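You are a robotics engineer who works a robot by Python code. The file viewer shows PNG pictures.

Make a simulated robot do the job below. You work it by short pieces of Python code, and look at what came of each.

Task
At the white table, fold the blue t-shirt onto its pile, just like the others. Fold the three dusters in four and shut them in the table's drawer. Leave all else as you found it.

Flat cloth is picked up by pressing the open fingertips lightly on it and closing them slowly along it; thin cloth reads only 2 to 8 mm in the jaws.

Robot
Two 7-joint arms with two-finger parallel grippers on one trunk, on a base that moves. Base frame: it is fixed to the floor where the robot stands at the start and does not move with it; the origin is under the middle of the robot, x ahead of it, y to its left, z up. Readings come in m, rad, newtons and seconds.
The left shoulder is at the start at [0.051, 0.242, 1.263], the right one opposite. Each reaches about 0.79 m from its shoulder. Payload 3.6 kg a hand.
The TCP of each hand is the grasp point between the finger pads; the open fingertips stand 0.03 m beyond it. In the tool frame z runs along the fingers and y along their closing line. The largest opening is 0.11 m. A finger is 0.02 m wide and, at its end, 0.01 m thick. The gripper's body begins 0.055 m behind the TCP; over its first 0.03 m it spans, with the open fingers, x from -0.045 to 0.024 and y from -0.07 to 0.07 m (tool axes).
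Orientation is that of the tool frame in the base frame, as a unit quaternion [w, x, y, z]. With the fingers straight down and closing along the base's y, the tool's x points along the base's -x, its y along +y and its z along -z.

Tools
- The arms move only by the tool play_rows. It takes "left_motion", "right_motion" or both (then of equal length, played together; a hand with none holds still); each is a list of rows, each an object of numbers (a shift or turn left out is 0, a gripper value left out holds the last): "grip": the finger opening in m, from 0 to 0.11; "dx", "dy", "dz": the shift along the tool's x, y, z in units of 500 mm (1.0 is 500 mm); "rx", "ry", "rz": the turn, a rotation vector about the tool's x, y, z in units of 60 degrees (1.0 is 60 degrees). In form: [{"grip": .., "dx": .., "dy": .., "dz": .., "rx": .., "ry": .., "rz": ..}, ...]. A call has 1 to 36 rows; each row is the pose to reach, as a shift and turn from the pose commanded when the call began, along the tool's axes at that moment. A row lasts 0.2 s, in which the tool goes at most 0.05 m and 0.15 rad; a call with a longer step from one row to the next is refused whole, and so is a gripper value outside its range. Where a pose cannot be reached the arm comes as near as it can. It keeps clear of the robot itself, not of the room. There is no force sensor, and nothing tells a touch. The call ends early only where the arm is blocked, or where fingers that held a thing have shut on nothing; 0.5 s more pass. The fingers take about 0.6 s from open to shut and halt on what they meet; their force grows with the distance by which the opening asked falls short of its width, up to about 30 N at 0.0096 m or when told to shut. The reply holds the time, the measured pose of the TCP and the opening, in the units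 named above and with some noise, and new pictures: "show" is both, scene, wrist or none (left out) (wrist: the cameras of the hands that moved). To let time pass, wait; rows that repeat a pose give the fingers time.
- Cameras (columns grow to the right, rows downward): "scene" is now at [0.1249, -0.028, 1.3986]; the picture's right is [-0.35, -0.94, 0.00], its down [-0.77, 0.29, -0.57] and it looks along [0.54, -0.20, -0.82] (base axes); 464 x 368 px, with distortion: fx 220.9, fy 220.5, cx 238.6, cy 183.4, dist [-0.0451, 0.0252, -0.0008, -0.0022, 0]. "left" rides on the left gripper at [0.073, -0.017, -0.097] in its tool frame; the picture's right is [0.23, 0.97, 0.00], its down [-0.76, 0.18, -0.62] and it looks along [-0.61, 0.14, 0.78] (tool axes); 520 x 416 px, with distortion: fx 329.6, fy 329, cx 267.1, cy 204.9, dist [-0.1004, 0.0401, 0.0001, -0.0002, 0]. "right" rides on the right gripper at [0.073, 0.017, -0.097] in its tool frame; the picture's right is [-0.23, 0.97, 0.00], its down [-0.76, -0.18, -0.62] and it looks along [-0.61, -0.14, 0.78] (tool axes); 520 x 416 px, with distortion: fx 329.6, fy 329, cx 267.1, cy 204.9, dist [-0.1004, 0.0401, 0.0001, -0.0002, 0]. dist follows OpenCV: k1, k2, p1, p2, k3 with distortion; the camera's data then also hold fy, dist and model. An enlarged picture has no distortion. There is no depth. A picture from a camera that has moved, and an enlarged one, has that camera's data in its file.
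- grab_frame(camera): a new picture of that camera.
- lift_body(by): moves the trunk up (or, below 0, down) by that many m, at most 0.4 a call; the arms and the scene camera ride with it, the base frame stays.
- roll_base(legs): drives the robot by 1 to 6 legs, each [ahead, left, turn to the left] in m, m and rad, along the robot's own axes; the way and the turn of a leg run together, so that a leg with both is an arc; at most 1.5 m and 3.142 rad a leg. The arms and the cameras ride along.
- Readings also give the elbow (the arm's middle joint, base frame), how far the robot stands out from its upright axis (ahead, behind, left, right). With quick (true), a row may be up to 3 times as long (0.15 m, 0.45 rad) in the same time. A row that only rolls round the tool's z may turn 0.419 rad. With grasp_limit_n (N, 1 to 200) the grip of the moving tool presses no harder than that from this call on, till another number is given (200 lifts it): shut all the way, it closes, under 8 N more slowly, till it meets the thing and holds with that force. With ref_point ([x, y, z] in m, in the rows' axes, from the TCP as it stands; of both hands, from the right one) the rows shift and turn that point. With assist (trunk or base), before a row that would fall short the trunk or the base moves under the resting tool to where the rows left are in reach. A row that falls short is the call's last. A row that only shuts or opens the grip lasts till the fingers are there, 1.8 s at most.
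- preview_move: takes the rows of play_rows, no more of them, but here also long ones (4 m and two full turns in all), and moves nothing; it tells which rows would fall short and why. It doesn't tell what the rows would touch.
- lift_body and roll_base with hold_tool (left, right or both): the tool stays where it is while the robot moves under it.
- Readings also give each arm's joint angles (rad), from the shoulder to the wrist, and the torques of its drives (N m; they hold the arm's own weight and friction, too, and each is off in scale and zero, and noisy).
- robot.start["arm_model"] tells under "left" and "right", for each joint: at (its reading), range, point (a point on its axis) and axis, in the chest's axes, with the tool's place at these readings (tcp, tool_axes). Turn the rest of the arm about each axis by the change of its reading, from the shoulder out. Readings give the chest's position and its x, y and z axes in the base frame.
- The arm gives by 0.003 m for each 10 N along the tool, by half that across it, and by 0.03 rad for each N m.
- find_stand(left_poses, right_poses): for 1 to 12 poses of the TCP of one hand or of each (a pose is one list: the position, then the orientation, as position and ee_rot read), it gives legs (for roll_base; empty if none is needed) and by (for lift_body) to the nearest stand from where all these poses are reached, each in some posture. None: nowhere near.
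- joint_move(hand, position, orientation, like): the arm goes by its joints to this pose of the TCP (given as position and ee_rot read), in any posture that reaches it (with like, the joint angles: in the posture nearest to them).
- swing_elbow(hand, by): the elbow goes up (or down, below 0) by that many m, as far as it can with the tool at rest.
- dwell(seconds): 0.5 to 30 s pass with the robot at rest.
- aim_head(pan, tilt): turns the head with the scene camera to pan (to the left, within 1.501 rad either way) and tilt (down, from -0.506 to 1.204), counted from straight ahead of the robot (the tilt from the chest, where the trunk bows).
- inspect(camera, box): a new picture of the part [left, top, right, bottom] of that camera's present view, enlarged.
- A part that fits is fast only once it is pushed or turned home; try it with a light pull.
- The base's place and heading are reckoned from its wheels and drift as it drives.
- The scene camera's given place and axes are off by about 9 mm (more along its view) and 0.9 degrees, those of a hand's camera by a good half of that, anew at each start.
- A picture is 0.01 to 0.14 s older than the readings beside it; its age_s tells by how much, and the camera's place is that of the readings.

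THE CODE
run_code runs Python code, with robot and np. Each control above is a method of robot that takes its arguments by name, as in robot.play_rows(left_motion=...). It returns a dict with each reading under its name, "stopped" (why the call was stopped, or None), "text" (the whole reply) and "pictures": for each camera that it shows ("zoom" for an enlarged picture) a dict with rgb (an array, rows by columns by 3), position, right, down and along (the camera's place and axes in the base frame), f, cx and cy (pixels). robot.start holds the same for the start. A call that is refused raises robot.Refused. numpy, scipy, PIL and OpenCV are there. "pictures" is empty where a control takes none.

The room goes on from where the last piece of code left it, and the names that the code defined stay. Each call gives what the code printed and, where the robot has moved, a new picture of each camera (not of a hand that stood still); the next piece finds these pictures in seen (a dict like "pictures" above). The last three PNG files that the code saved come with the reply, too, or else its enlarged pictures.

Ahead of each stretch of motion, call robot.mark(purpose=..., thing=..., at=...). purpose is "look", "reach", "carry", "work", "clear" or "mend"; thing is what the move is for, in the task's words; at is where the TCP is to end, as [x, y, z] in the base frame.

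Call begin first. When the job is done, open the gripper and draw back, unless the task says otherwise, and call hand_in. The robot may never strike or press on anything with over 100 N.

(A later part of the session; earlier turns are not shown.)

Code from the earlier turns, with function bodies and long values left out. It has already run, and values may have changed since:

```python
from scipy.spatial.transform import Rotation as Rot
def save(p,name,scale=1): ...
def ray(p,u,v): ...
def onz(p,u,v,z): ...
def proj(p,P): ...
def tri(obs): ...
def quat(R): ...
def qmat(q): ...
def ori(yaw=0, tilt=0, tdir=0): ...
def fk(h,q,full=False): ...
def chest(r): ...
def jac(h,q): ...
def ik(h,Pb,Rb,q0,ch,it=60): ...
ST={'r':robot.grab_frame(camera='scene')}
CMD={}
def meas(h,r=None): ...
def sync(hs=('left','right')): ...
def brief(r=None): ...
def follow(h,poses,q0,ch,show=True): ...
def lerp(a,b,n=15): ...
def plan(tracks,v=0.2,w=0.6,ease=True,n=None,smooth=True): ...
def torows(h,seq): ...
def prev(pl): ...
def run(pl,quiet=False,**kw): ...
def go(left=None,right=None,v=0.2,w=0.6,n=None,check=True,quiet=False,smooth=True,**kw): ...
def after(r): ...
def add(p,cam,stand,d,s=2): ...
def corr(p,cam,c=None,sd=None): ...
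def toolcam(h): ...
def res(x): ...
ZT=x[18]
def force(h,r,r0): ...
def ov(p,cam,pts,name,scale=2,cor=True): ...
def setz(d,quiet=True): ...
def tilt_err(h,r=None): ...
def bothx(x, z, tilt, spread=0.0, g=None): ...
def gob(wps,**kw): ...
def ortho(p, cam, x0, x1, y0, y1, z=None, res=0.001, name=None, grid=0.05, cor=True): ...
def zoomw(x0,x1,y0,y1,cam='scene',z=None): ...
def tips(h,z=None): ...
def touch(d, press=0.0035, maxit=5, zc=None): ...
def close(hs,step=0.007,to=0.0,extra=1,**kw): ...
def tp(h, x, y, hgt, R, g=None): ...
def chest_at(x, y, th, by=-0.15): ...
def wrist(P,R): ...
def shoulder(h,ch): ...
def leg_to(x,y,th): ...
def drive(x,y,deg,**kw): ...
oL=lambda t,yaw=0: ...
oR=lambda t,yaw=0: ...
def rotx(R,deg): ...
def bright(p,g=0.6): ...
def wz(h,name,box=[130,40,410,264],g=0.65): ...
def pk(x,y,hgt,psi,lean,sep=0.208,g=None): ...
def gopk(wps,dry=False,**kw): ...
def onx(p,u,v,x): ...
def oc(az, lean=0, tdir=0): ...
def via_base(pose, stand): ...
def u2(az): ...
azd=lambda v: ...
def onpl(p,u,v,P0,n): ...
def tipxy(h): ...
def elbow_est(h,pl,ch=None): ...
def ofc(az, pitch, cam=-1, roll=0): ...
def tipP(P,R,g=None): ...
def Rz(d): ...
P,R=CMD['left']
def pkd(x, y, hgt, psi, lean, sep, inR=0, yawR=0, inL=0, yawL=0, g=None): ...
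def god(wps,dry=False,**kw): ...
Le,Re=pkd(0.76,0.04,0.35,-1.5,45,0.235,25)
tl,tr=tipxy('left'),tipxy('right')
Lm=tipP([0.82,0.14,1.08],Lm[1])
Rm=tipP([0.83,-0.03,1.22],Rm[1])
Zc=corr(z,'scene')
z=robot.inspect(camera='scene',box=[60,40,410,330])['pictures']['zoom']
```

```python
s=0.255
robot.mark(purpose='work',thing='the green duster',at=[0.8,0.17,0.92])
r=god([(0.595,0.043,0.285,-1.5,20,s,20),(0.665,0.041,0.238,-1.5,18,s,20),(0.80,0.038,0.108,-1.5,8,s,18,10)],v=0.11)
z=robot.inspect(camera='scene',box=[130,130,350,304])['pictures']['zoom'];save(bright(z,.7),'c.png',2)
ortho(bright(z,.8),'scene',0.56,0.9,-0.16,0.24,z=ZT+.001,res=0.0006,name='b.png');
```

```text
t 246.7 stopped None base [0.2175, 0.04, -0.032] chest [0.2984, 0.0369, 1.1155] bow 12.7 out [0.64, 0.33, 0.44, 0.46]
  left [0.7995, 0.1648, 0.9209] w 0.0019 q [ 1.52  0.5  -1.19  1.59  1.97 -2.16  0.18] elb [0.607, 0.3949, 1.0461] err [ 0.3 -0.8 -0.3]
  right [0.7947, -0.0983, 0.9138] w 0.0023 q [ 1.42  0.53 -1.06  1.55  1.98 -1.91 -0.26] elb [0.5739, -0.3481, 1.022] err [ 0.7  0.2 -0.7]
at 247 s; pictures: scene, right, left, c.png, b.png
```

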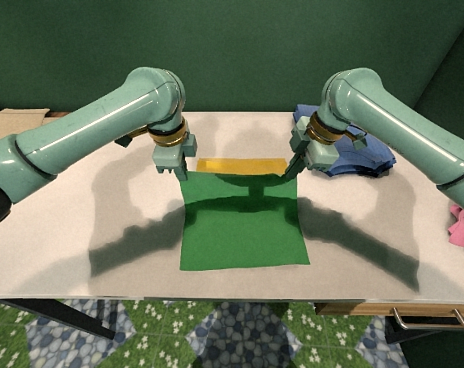

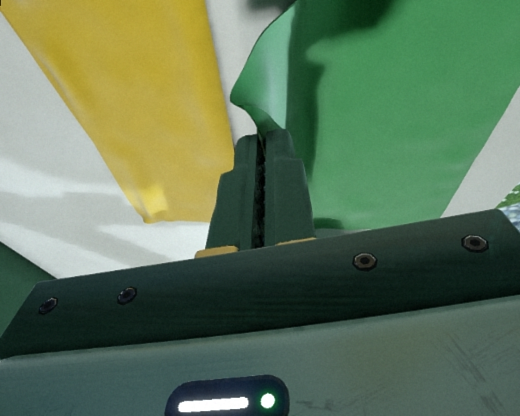

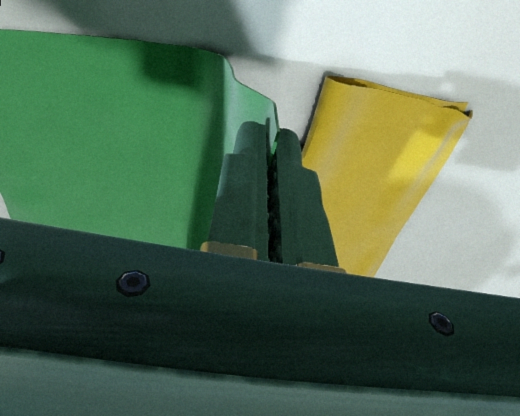

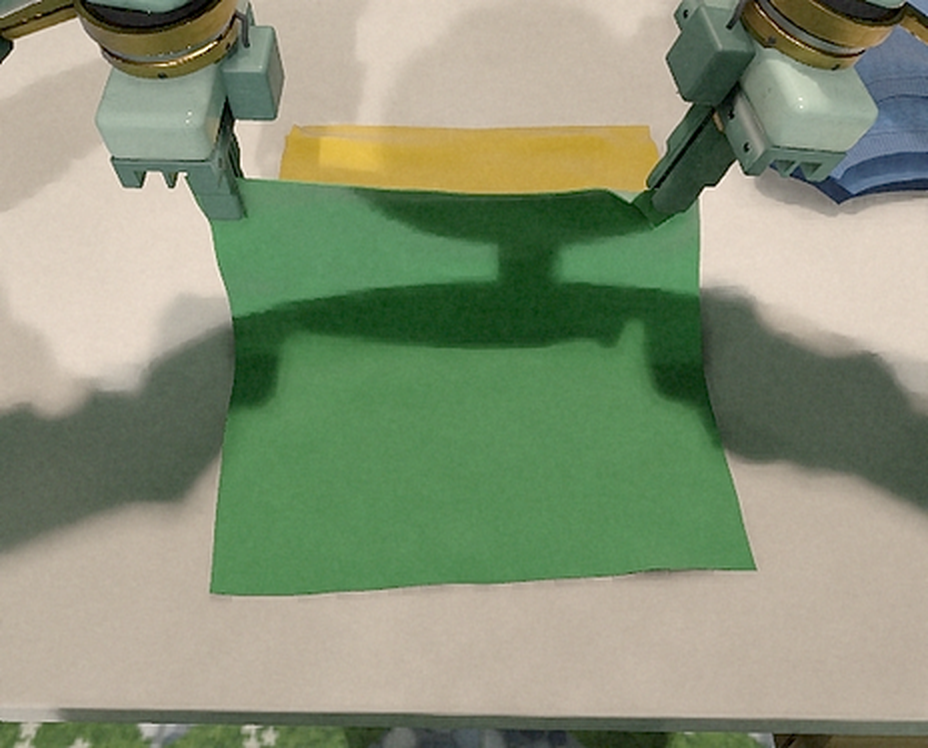

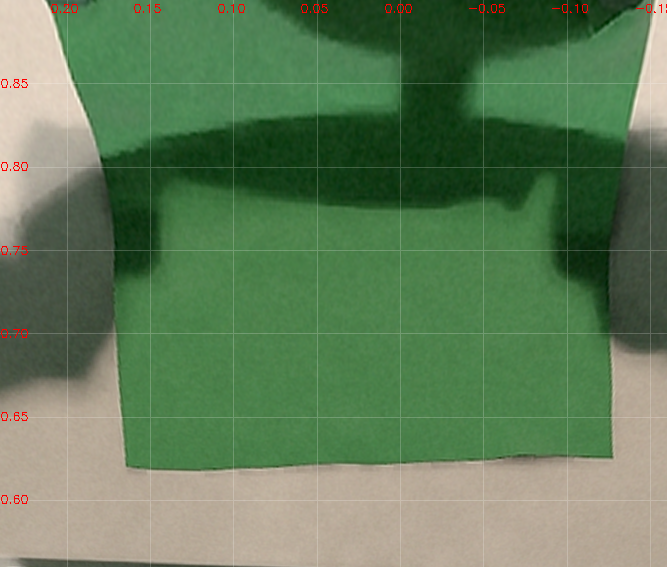

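```python
Zc=corr(z,'scene');cl=onz(Zc,211/2,593/2,ZT+.001)[:2];cr=onz(Zc,757/2,570/2,ZT+.001)[:2];psi=azd(cl-cr)-90;print(cl,cr,psi)
f_,l_=u2(psi),u2(psi+90)
eL=cl+0.021*f_-0.019*l_;eR=cr+0.024*f_+0.024*l_
def inpl(R,d): return R@Rot.from_euler('y',-d,degrees=True).as_matrix()
Lw=[tp('left',0.755,0.157,0.09,oc(psi+90,3,psi)),tp('left',*(eL+0.035*f_),0.052,oc(psi+90)),tp('left',*(eL+0.003*f_),0.016,oc(psi+90))]
Rw=[tp('right',0.755,-0.095,0.09,inpl(oc(psi-70,3,psi),10)),tp('right',*(eR+0.035*f_),0.052,inpl(oc(psi-52),3)),tp('right',*(eR+0.003*f_),0.016,oc(psi-45))]
robot.mark(purpose='work',thing='the green duster',at=list(Lw[-1][0]))
r=go(left=Lw,right=Rw,v=0.09,w=0.4)
zl=wz('left','a.png',[110,20,410,260]);zr=wz('right','b.png',[130,20,430,260]);
z=robot.inspect(camera='scene',box=[140,170,350,304])['pictures']['zoom'];save(bright(z,.7),'c.png',2)
```

```text
[0.6198 0.1633] [ 0.6249 -0.1279] 1.0092131787405947
t 249.8 stopped None base [0.2176, 0.04, -0.032] chest [0.2982, 0.0369, 1.1152] bow 12.7 out [0.5, 0.33, 0.46, 0.47]
  left [0.6442, 0.144, 0.8299] w 0.0019 q [ 1.34  0.6  -1.36  2.06  1.92 -2.09  0.59] elb [0.576, 0.4241, 0.9961] err [ 0.1 -0.7  0.4]
  right [0.6518, -0.104, 0.8234] w 0.0023 q [ 1.26  0.62 -1.28  2.02  1.91 -2.13 -0.36] elb [0.5431, -0.3711, 0.983] err [ 0.3 -0.6 -0.6]
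at 250 s; pictures: scene, right, left, a.png, b.png, c.png
```

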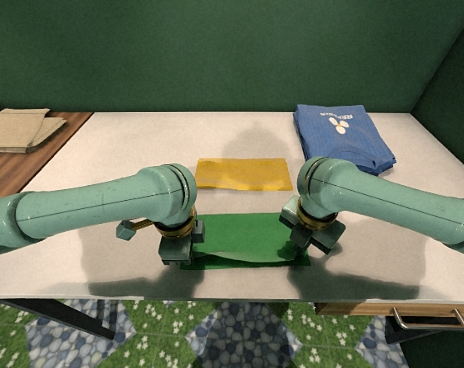

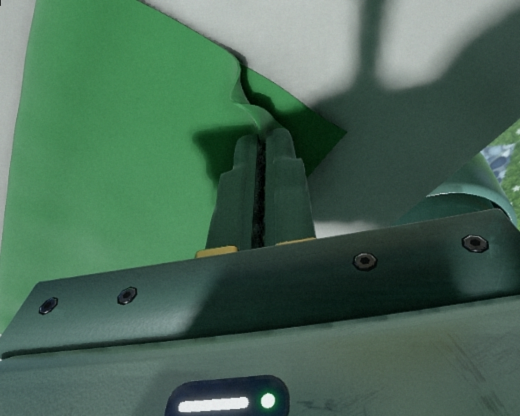

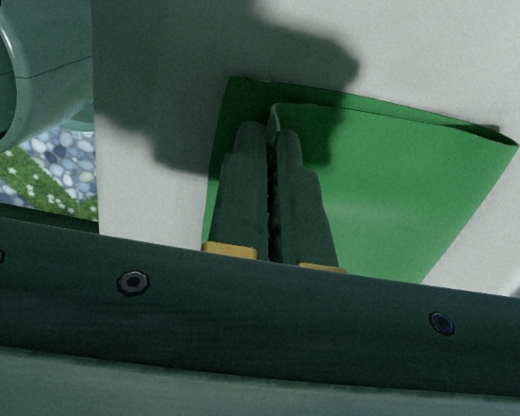

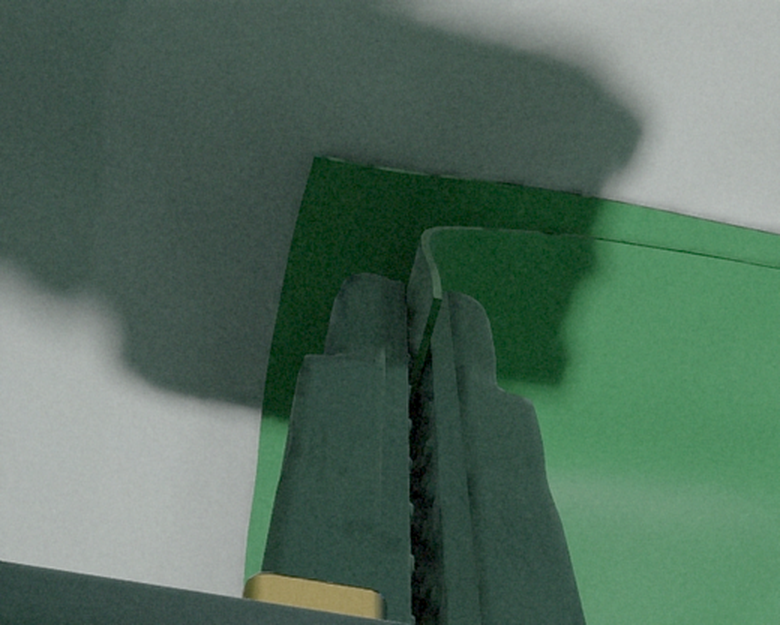

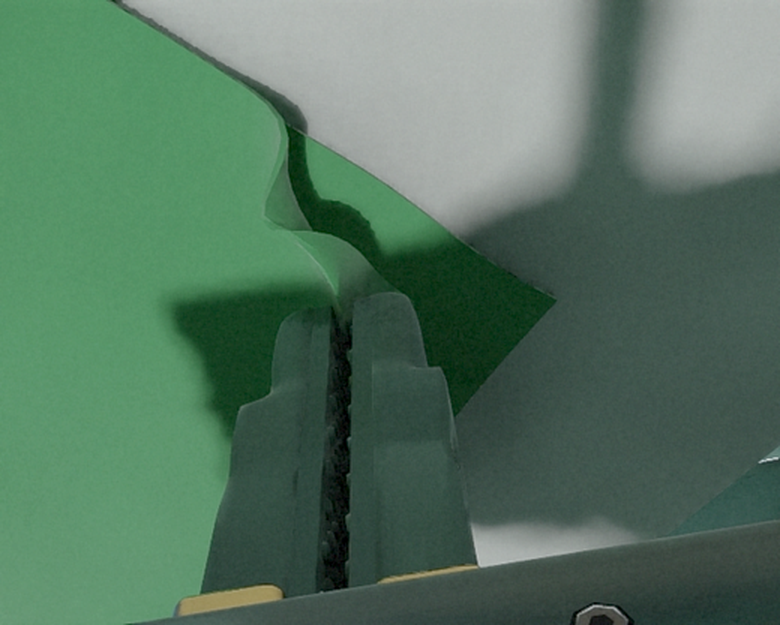

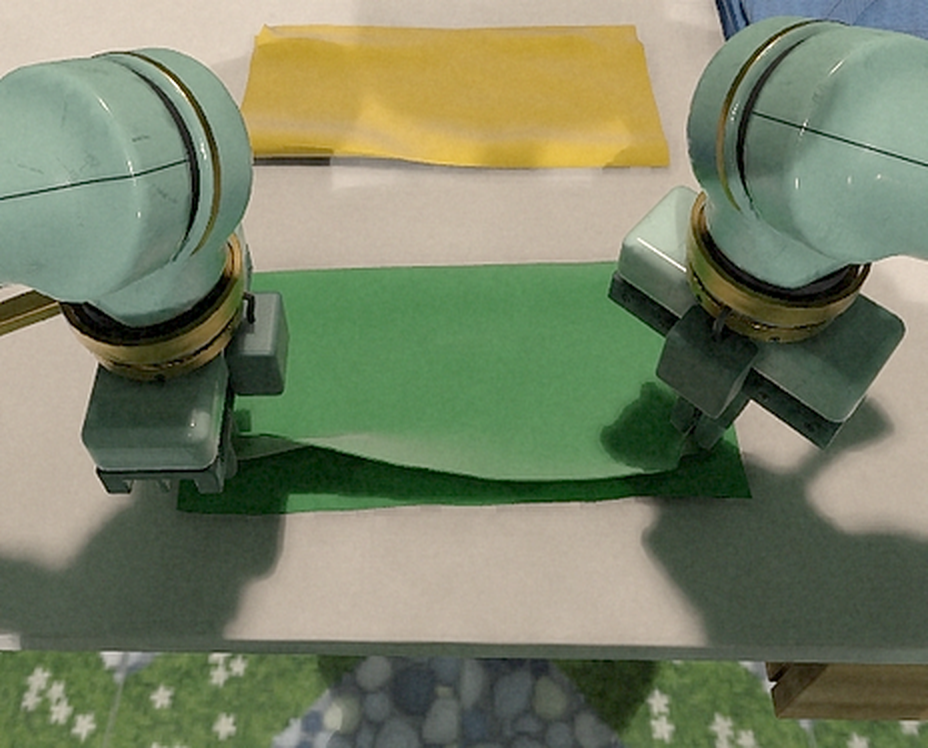

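```python
eL=eL+0.003*l_;eR=eR-0.002*l_
r=go(left=[tp('left',*(eL-0.001*f_),0.009,oc(psi+90))],right=[tp('right',*(eR-0.001*f_),0.008,oc(psi-45))],v=0.04,quiet=True)
d=u2(psi+45)
Lw=[tp('left',*(eL-0.013*f_),0.008,oc(psi+90),0.026),tp('left',*(eL-0.036*f_),0.009,oc(psi+90),0.035),tp('left',*(eL-0.035*f_),0.05,oc(psi+90),0.04),tp('left',0.68,0.27,0.18,oc(90,20,0),0.05)]
Rw=[tp('right',*(eR-0.013*d),0.007,oc(psi-45),0.026),tp('right',*(eR-0.036*d),0.008,oc(psi-45),0.035),tp('right',*(eR-0.035*d),0.05,oc(psi-45),0.04),tp('right',0.70,-0.22,0.16,oc(-80,10,0),0.04)]
robot.mark(purpose='clear',thing='the green duster',at=list(Lw[-1][0]))
r=go(left=Lw[:3],right=Rw[:3],v=0.06,quiet=True)
r=go(left=Lw[3:],right=Rw[3:],v=0.18)
z=robot.inspect(camera='scene',box=[150,170,340,300])['pictures']['zoom'];save(bright(z,.7),'c.png',2)
ortho(bright(z,.8),'scene',0.56,0.86,-0.17,0.23,z=ZT+.003,res=0.0006,name='b.png');
```

```text
t 255.2 stopped None base [0.2175, 0.04, -0.032] chest [0.298, 0.0371, 1.1154] bow 12.7 out [0.53, 0.33, 0.57, 0.55]
  left [0.6699, 0.2697, 0.9918] w 0.0497 q [ 1.61  1.06 -1.13  2.35  2.11 -2.14  0.42] elb [0.5071, 0.5321, 1.0919] err [ 0.2 -0.3  0.1]
  right [0.6949, -0.2203, 0.9677] w 0.04 q [ 1.6   0.96 -1.19  2.08  2.17 -2.14  0.04] elb [0.5021, -0.452, 1.0851] err [ 0.1 -0.3  0.2]
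at 255 s; pictures: scene, right, left, c.png, b.png
```

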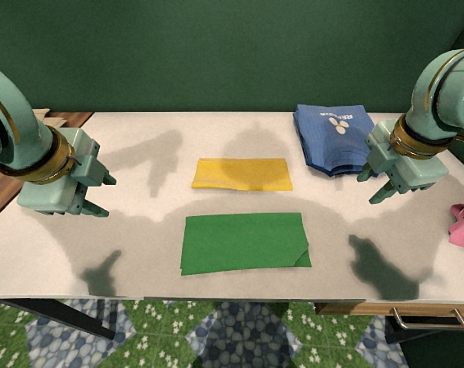

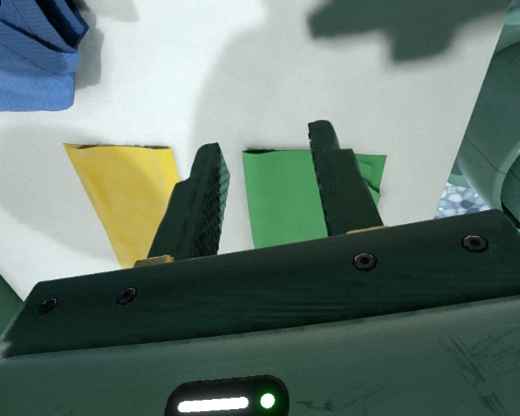

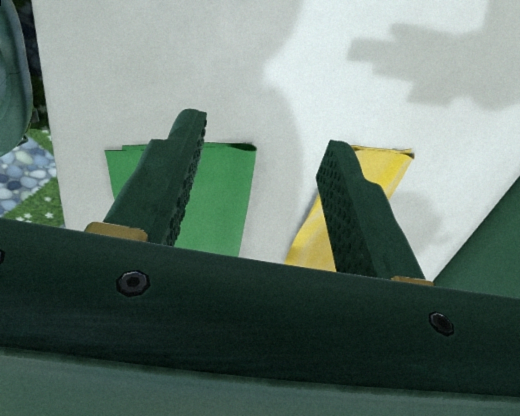

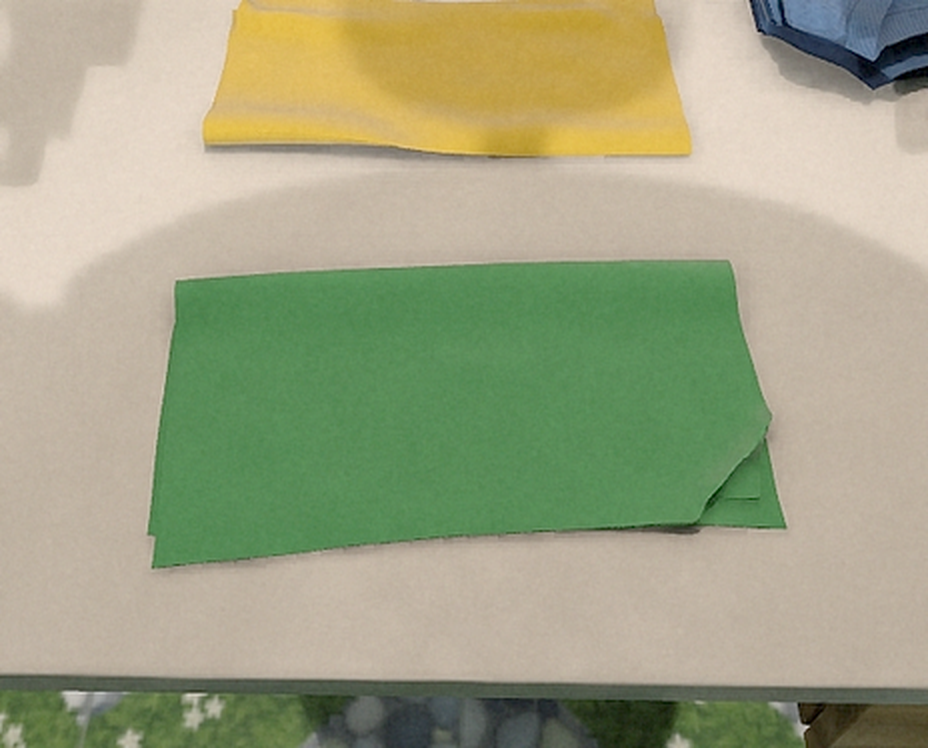

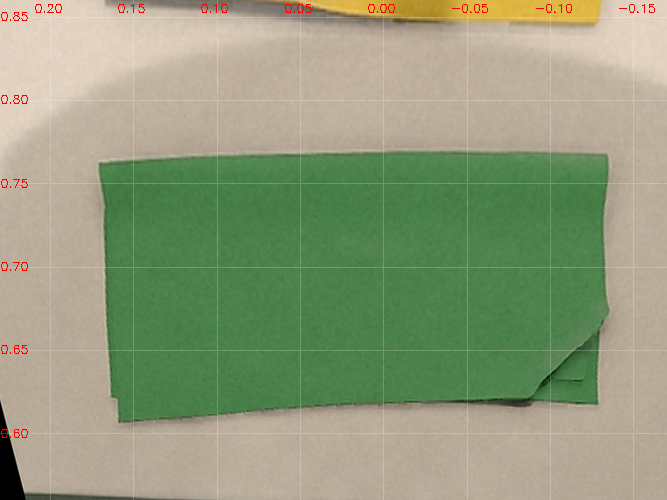

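```python
P2=np.array([0.672,-0.48]);g=P2+0.02*u2(-78)
robot.mark(purpose='reach',thing='the pink duster',at=[*g,0.81])
r=robot.aim_head(pan=-0.55,tilt=0.8);ST['r']=r
ZP2=robot.inspect(camera='scene',box=[255,160,375,260])['pictures']['zoom'];save(bright(ZP2,.7),'c.png',2)
Rw=[tp('right',*g,0.11,oc(-168),0.03)];pl=plan({'right':Rw});print(elbow_est('right',pl))
r=go(right=Rw,v=0.2,w=0.8,show='both')
PP=wz('right','a.png',[90,0,400,248]);
```

```text
[np.float64(-0.46), np.float64(-0.467), np.float64(-0.475), np.float64(-0.482), np.float64(-0.488), np.float64(-0.493), np.float64(-0.497), np.float64(-0.501), np.float64(-0.503), np.float64(-0.506), np.float64(-0.507), np.float64(-0.508), np.float64(-0.509), np.float64(-0.509), np.float64(-0.509)]
t 259.6 stopped None base [0.2176, 0.04, -0.032] chest [0.2981, 0.0368, 1.1154] bow 12.7 out [0.53, 0.33, 0.57, 0.61]
  left [0.6699, 0.2694, 0.9915] w 0.0497 q [ 1.61  1.05 -1.13  2.35  2.11 -2.14  0.42] elb [0.5068, 0.5311, 1.0919] err [ 0.2 -0.6 -0.2]
  right [0.6765, -0.5, 0.9173] w 0.031 q [ 1.5   1.38 -1.24  1.55  2.17 -1.97  0.57] elb [0.386, -0.5091, 1.096] err [ 0.3 -0.4 -0.7]
at 260 s; pictures: scene, right, c.png, a.png
```

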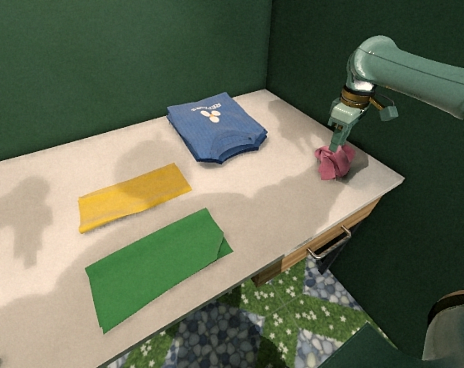

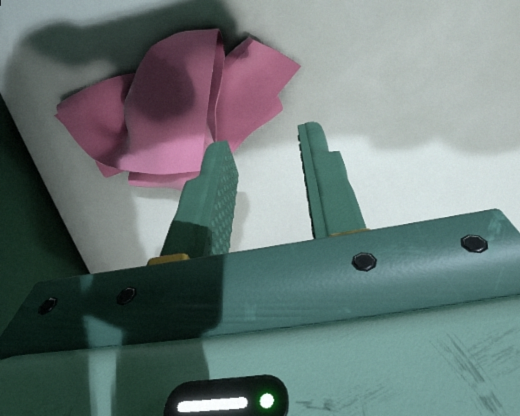

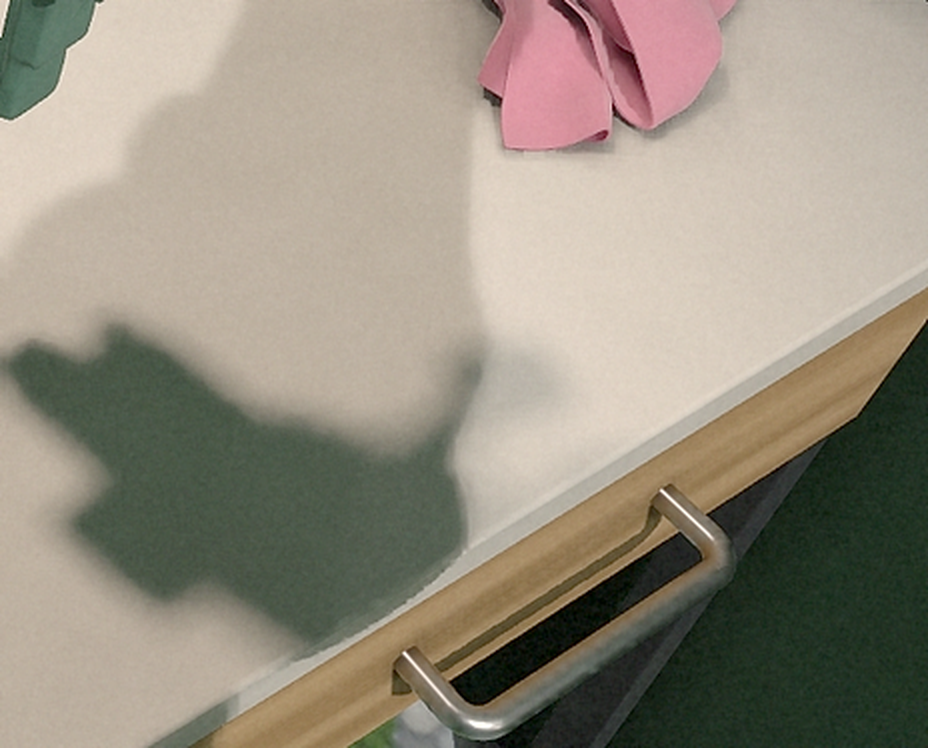

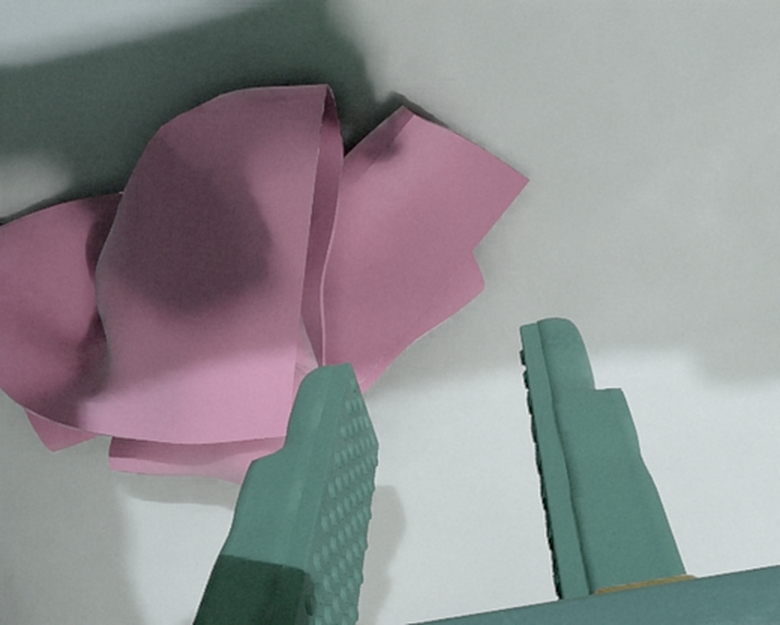

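```python
Q=corr(PP,'right');P2=onz(Q,529/1.5,180/1.5,ZT+.002)[:2];e1=onz(Q,472/1.5,252/1.5,ZT+.005)[:2];e2=onz(Q,403/1.5,106/1.5,ZT+.008)[:2]
print(P2,azd(e1-P2),azd(e2-P2),np.linalg.norm(e1-P2),np.linalg.norm(e2-P2));bis=azd((e1-P2)/np.linalg.norm(e1-P2)+(e2-P2)/np.linalg.norm(e2-P2));print(bis)
g=P2+0.02*u2(bis)
robot.mark(purpose='reach',thing='the pink duster',at=[*g,0.81])
r=go(right=[tp('right',*g,0.012,oc(bis-90),0.028)],v=0.13,show='wrist')
ov(bright(r['pictures']['right']),'right',tips('right'),'a.png',1.5);
```

```text
[ 0.6681 -0.4776] -40.58386990504417 -121.68629829947754 0.02578281183698556 0.04099187553861038
-81.13508410226086
t 261.1 stopped None base [0.2176, 0.04, -0.032] chest [0.2982, 0.0368, 1.1154] bow 12.7 out [0.53, 0.33, 0.57, 0.61]
  left [0.67, 0.2693, 0.9915] w 0.0497 q [ 1.61  1.05 -1.13  2.35  2.11 -2.14  0.42] elb [0.5068, 0.5311, 1.0919] err [ 0.3 -0.7 -0.2]
  right [0.6712, -0.498, 0.819] w 0.028 q [ 1.29  1.35 -1.29  1.52  1.96 -1.63  0.46] elb [0.389, -0.506, 1.0729] err [-0.  -0.7 -1. ]
at 261 s; pictures: scene, right, a.png
```

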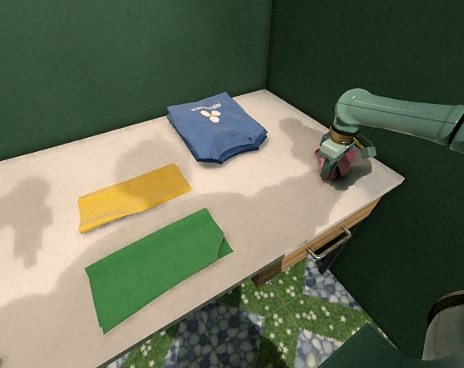

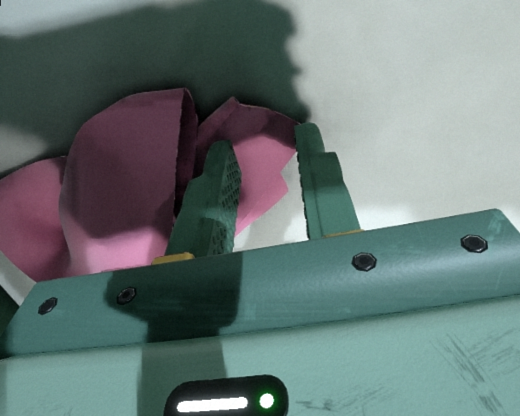

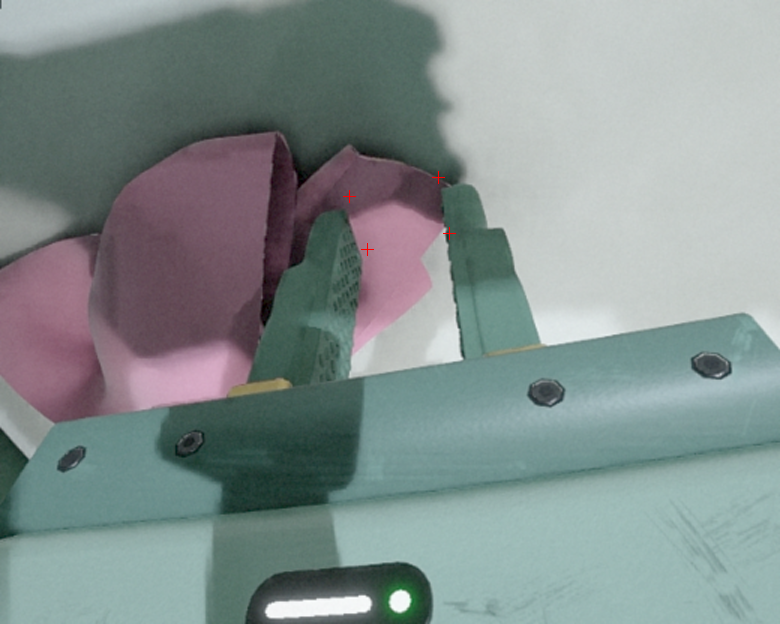

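```python
r=go(right=[tp('right',*g,0.004,oc(bis-90,3,bis),0.028)],v=0.05,quiet=True)
touch({'right':None},zc={'right':0.808})
robot.mark(purpose='work',thing='the pink duster',at=[*g,0.81])
r=close(['right'],step=0.006)
wz('right','b.png');
```

```text
touch {'right': (0.8083, np.float64(0.0038))}
t 263.9 stopped None base [0.2176, 0.04, -0.032] chest [0.2975, 0.0374, 1.1154] bow 12.6 out [0.52, 0.33, 0.57, 0.6]
  left [0.6696, 0.2702, 0.9923] w 0.0497 q [ 1.61  1.05 -1.13  2.35  2.11 -2.14  0.42] elb [0.5071, 0.5308, 1.0928] err [-0.1  0.2  0.6]
  right [0.6713, -0.4957, 0.8083] w 0.002 q [ 1.26  1.35 -1.3   1.56  1.87 -1.57  0.5 ] elb [0.3879, -0.5061, 1.07] err [0.3 0.1 3.8]
at 264 s; pictures: scene, right, b.png
```

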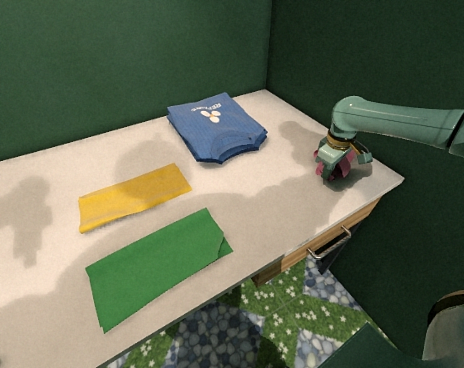

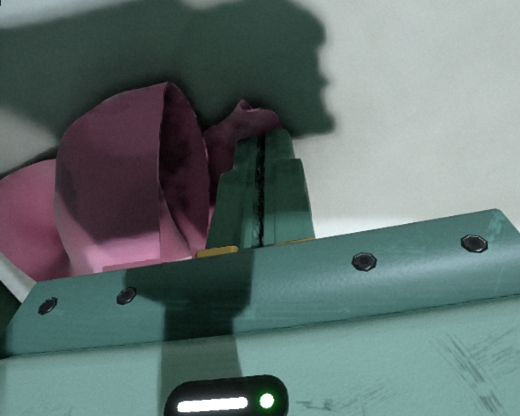

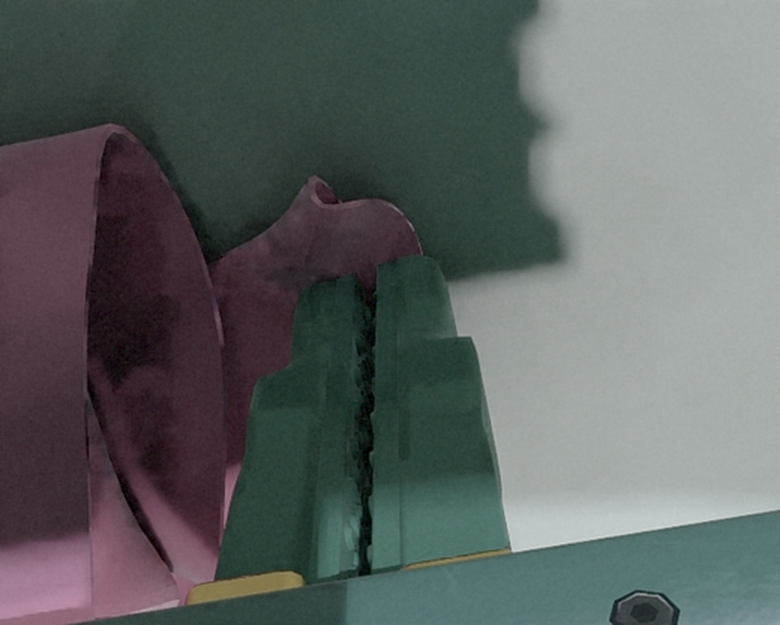

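```python
robot.mark(purpose='carry',thing='the pink duster',at=[0.69,-0.52,0.93])
r=go(right=[tp('right',0.69,-0.52,0.12,oc(-150,5,-40))],v=0.1)
wz('right','b.png',[90,0,400,248]);
```

```text
t 266.1 stopped None base [0.2176, 0.04, -0.032] chest [0.2981, 0.0368, 1.1154] bow 12.7 out [0.53, 0.33, 0.57, 0.61]
  left [0.6701, 0.2695, 0.9923] w 0.0497 q [ 1.62  1.05 -1.13  2.35  2.11 -2.14  0.42] elb [0.5071, 0.5308, 1.0928] err [ 0.4 -0.5  0.6]
  right [0.6874, -0.5192, 0.9273] w 0.0019 q [ 1.45  1.38 -1.15  1.52  2.08 -1.95  0.21] elb [0.3859, -0.509, 1.094] err [-0.6 -0.9 -0.6]
at 266 s; pictures: scene, right, b.png
```

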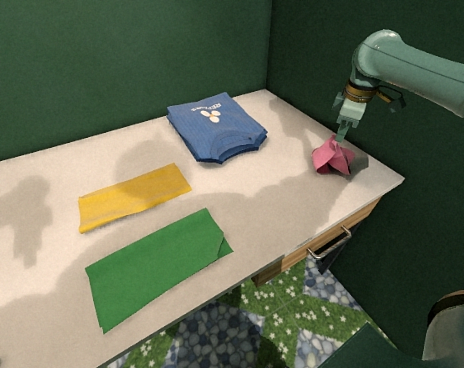

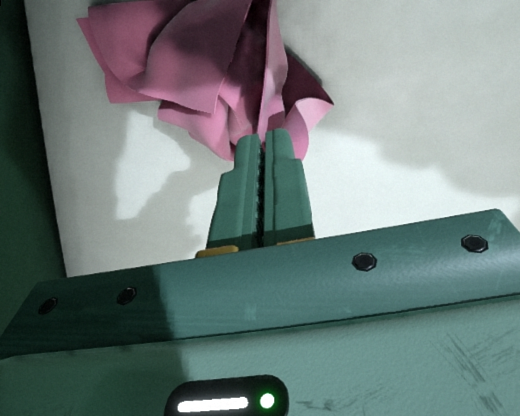

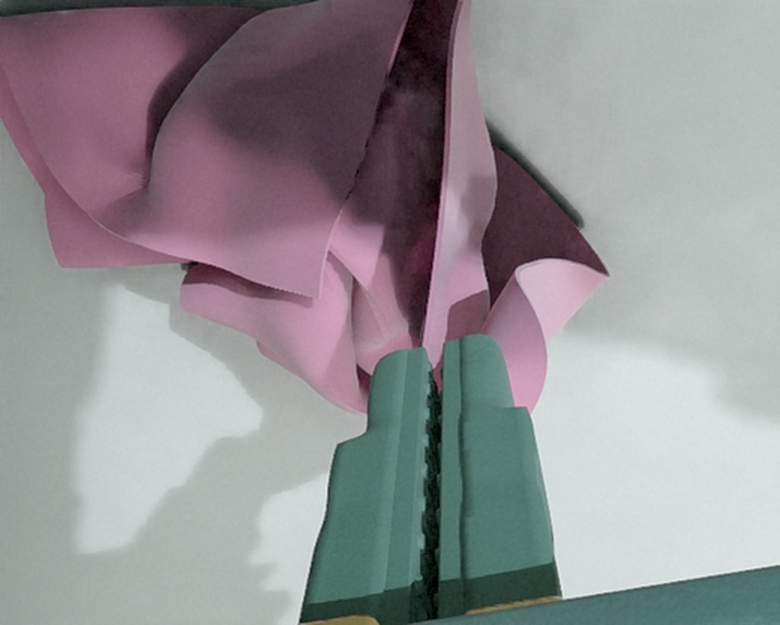

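```python
Rw=[tp('right',0.72,-0.535,0.28,oc(-135,22,-38)),tp('right',0.77,-0.44,0.44,oc(-118,45,-28)),tp('right',0.86,-0.02,0.49,oc(-100,60,-8))]
Lf=tp('left',0.76,0.23,0.27,ofc(-40,18),0.07)
Lw=[(p,R,0.05+0.006*i) for i,(p,R) in enumerate(lerp(CMD['left'],Lf,4))]
robot.mark(purpose='carry',thing='the pink duster',at=[0.84,0.33,1.28])
pl=plan({'right':Rw});print(min(elbow_est('right',pl)))
r=go(left=Lw,right=Rw,v=0.16,w=0.5)
r=drive(0.225,0.39,-1.5)
r=robot.aim_head(pan=0.0,tilt=0.7);ST['r']=r
r=robot.dwell(seconds=1.5);ST['r']=r
za_=robot.inspect(camera='scene',box=[140,10,365,190])['pictures']['zoom'];save(bright(za_,.7),'a.png',2)
zb_=robot.inspect(camera='left',box=[0,0,340,272])['pictures']['zoom'];save(bright(zb_,.6),'b.png',1.7)
```

```text
-0.51
t 271.9 stopped None base [0.2175, 0.04, -0.032] chest [0.298, 0.0371, 1.1156] bow 12.7 out [0.65, 0.33, 0.61, 0.33]
  left [0.7389, 0.2474, 1.0623] w 0.0617 q [ 0.95  1.32 -0.6   2.34  1.29 -0.7   0.61] elb [0.412, 0.574, 1.0579] err [ 0.8 -0.9 -0.5]
  right [0.8344, -0.0166, 1.2829] w 0.0018 q [ 2.14  0.14 -1.13  1.41  1.58 -2.24  0.36] elb [0.599, -0.2319, 1.229] err [ 0.1 -0.2 -0.1]
t 274.5 stopped None base [0.2235, 0.3951, -0.026] chest [0.3049, 0.3907, 1.1156] bow 12.7 out [0.65, 0.33, 0.61, 0.33]
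  left [0.7456, 0.602, 1.0627] w 0.0617 q [ 0.94  1.32 -0.6   2.34  1.28 -0.68  0.61] elb [0.4171, 0.929, 1.0588] err [0. 0. 0.]
  right [0.8415, 0.3362, 1.2831] w 0.0018 q [ 2.14  0.15 -1.13  1.41  1.58 -2.24  0.36] elb [0.6069, 0.122, 1.2288] err [0. 0. 0.]
at 278 s; pictures: scene, right, left, a.png, b.png
```

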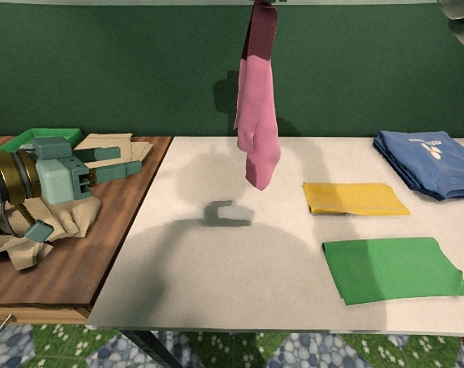

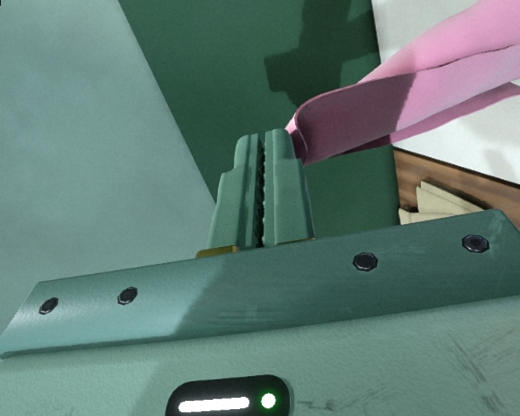

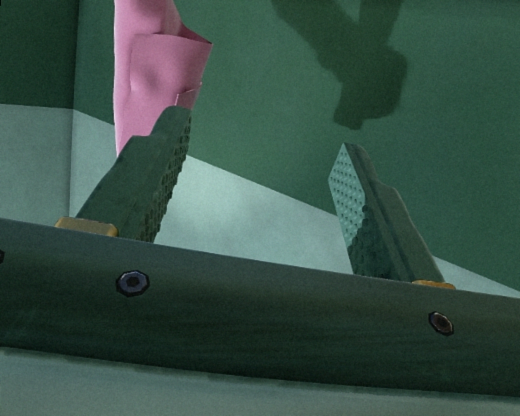

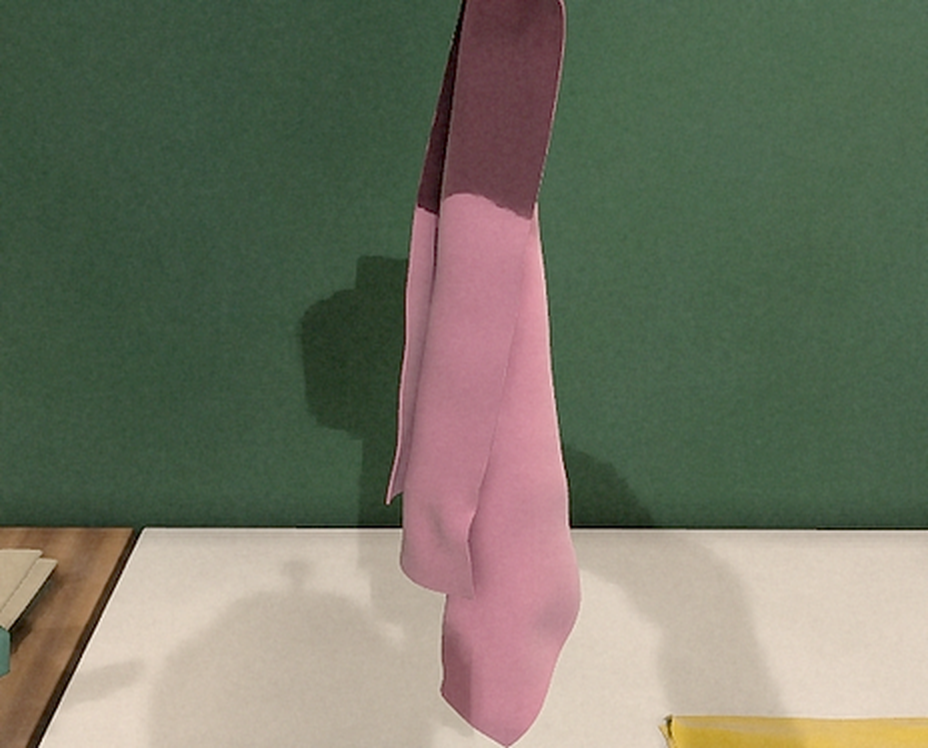

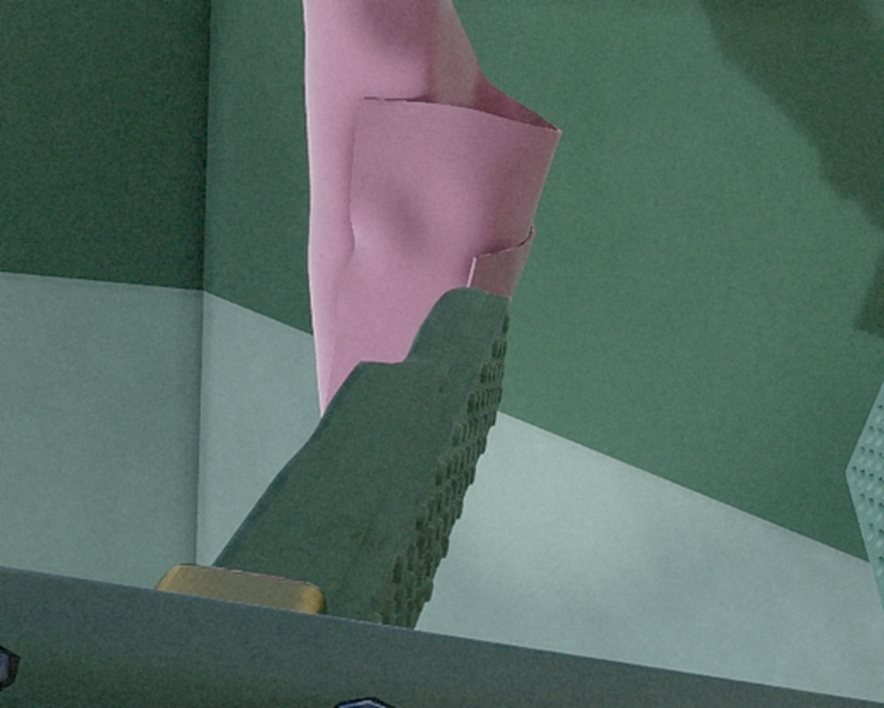

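```python
Sa=corr(za_,'scene');Lb=corr(zb_,'left')
print('K1',tri([(Sa,388/2,503/2),(Lb,474/1.7,257/1.7)]))
print('K2',tri([(Sa,471/2,598/2),(Lb,365/1.7,98/1.7)]))
print('K2 fold',tri([(Sa,401/2,562/2),(Lb,559/1.7,131/1.7)]))
print('K1 back',tri([(Sa,402/2,490/2),(Lb,533/1.7,228/1.7)]))
print(tipxy('right'))
z1=robot.inspect(camera='scene',box=[215,90,300,165])['pictures']['zoom'];save(bright(z1,1.2),'a.png',2)
z2=robot.inspect(camera='left',box=[100,10,240,122])['pictures']['zoom'];save(bright(z2,.9),'b.png',1.7)
z3=robot.inspect(camera='right',box=[230,0,520,232])['pictures']['zoom'];save(bright(z3,.9),'c.png',1.7)
```

```text
K1 (array([0.874 , 0.3911, 1.0505]), [array([-2.7, -5.8]), array([-5.2, -9.8])])
K2 (array([0.8523, 0.3455, 1.0034]), [array([-1.7, -5.5]), array([ -6. , -10.3])])
K2 fold (array([0.9125, 0.3849, 0.9943]), [array([-3.1, -7.4]), array([ -6.8, -14.2])])
K1 back (array([0.912 , 0.3822, 1.0372]), [array([-1.9, -4.1]), array([-3.3, -6.9])])
[0.8673 0.3337 1.2679]
at 278 s; pictures: a.png, b.png, c.png
```

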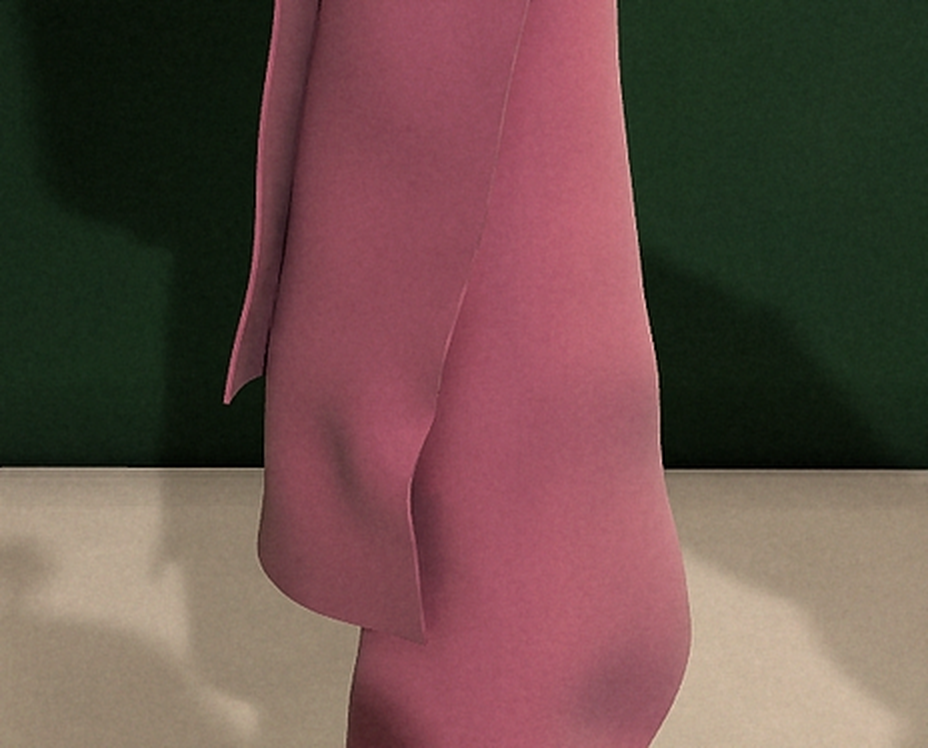

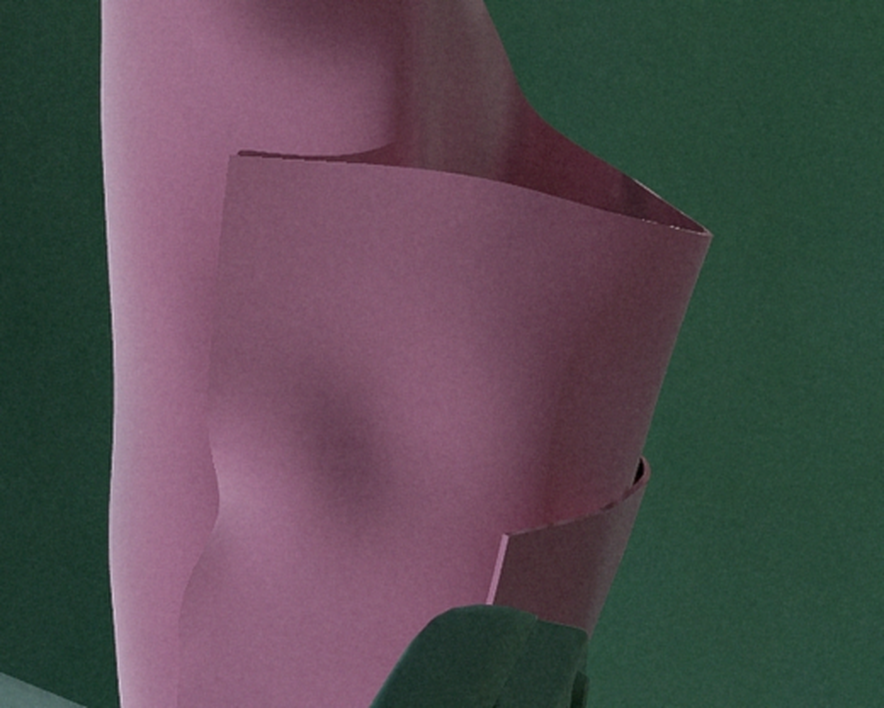

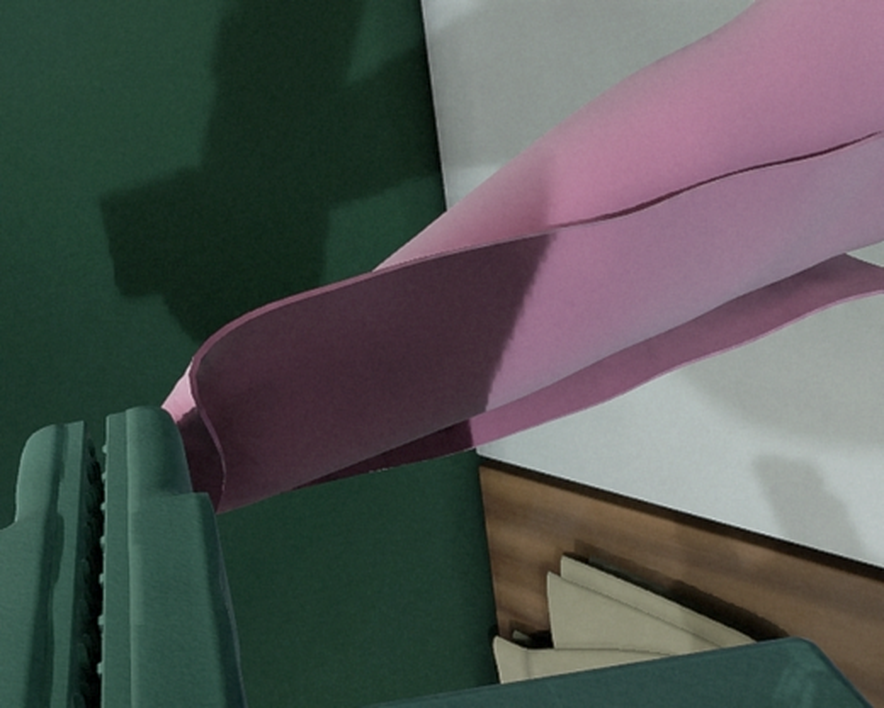

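```python
K1=np.array([0.874,0.391,1.0505]);Rl=ofc(-6,8)
pre=K1-Rl@np.array([0.018,-0.012,0.085])
Lw=[(pre+[-0.005,0.09,0.0],ofc(-24,13),0.05),(pre,Rl,0.04)]
robot.mark(purpose='reach',thing='the pink duster',at=list(pre))
r=go(left=Lw,v=0.12,w=0.45)
za_=robot.inspect(camera='scene',box=[195,80,300,165])['pictures']['zoom'];save(bright(za_,1),'a.png',2)
zb_=robot.inspect(camera='left',box=[130,0,410,224])['pictures']['zoom'];save(bright(zb_,.8),'b.png',1.7)
```

```text
t 280.3 stopped None base [0.2235, 0.3951, -0.026] chest [0.3054, 0.3908, 1.1155] bow 12.7 out [0.65, 0.33, 0.35, 0.33]
  left [0.7937, 0.4118, 1.0802] w 0.0407 q [ 1.13  0.19 -0.95  2.13  0.39 -1.97  1.53] elb [0.5879, 0.662, 0.935] err [-0.3  0.3  0. ]
  right [0.8414, 0.3369, 1.2829] w 0.0018 q [ 2.14  0.14 -1.13  1.41  1.58 -2.24  0.36] elb [0.6069, 0.122, 1.2288] err [-0.1  0.7 -0.2]
at 280 s; pictures: scene, left, a.png, b.png
```

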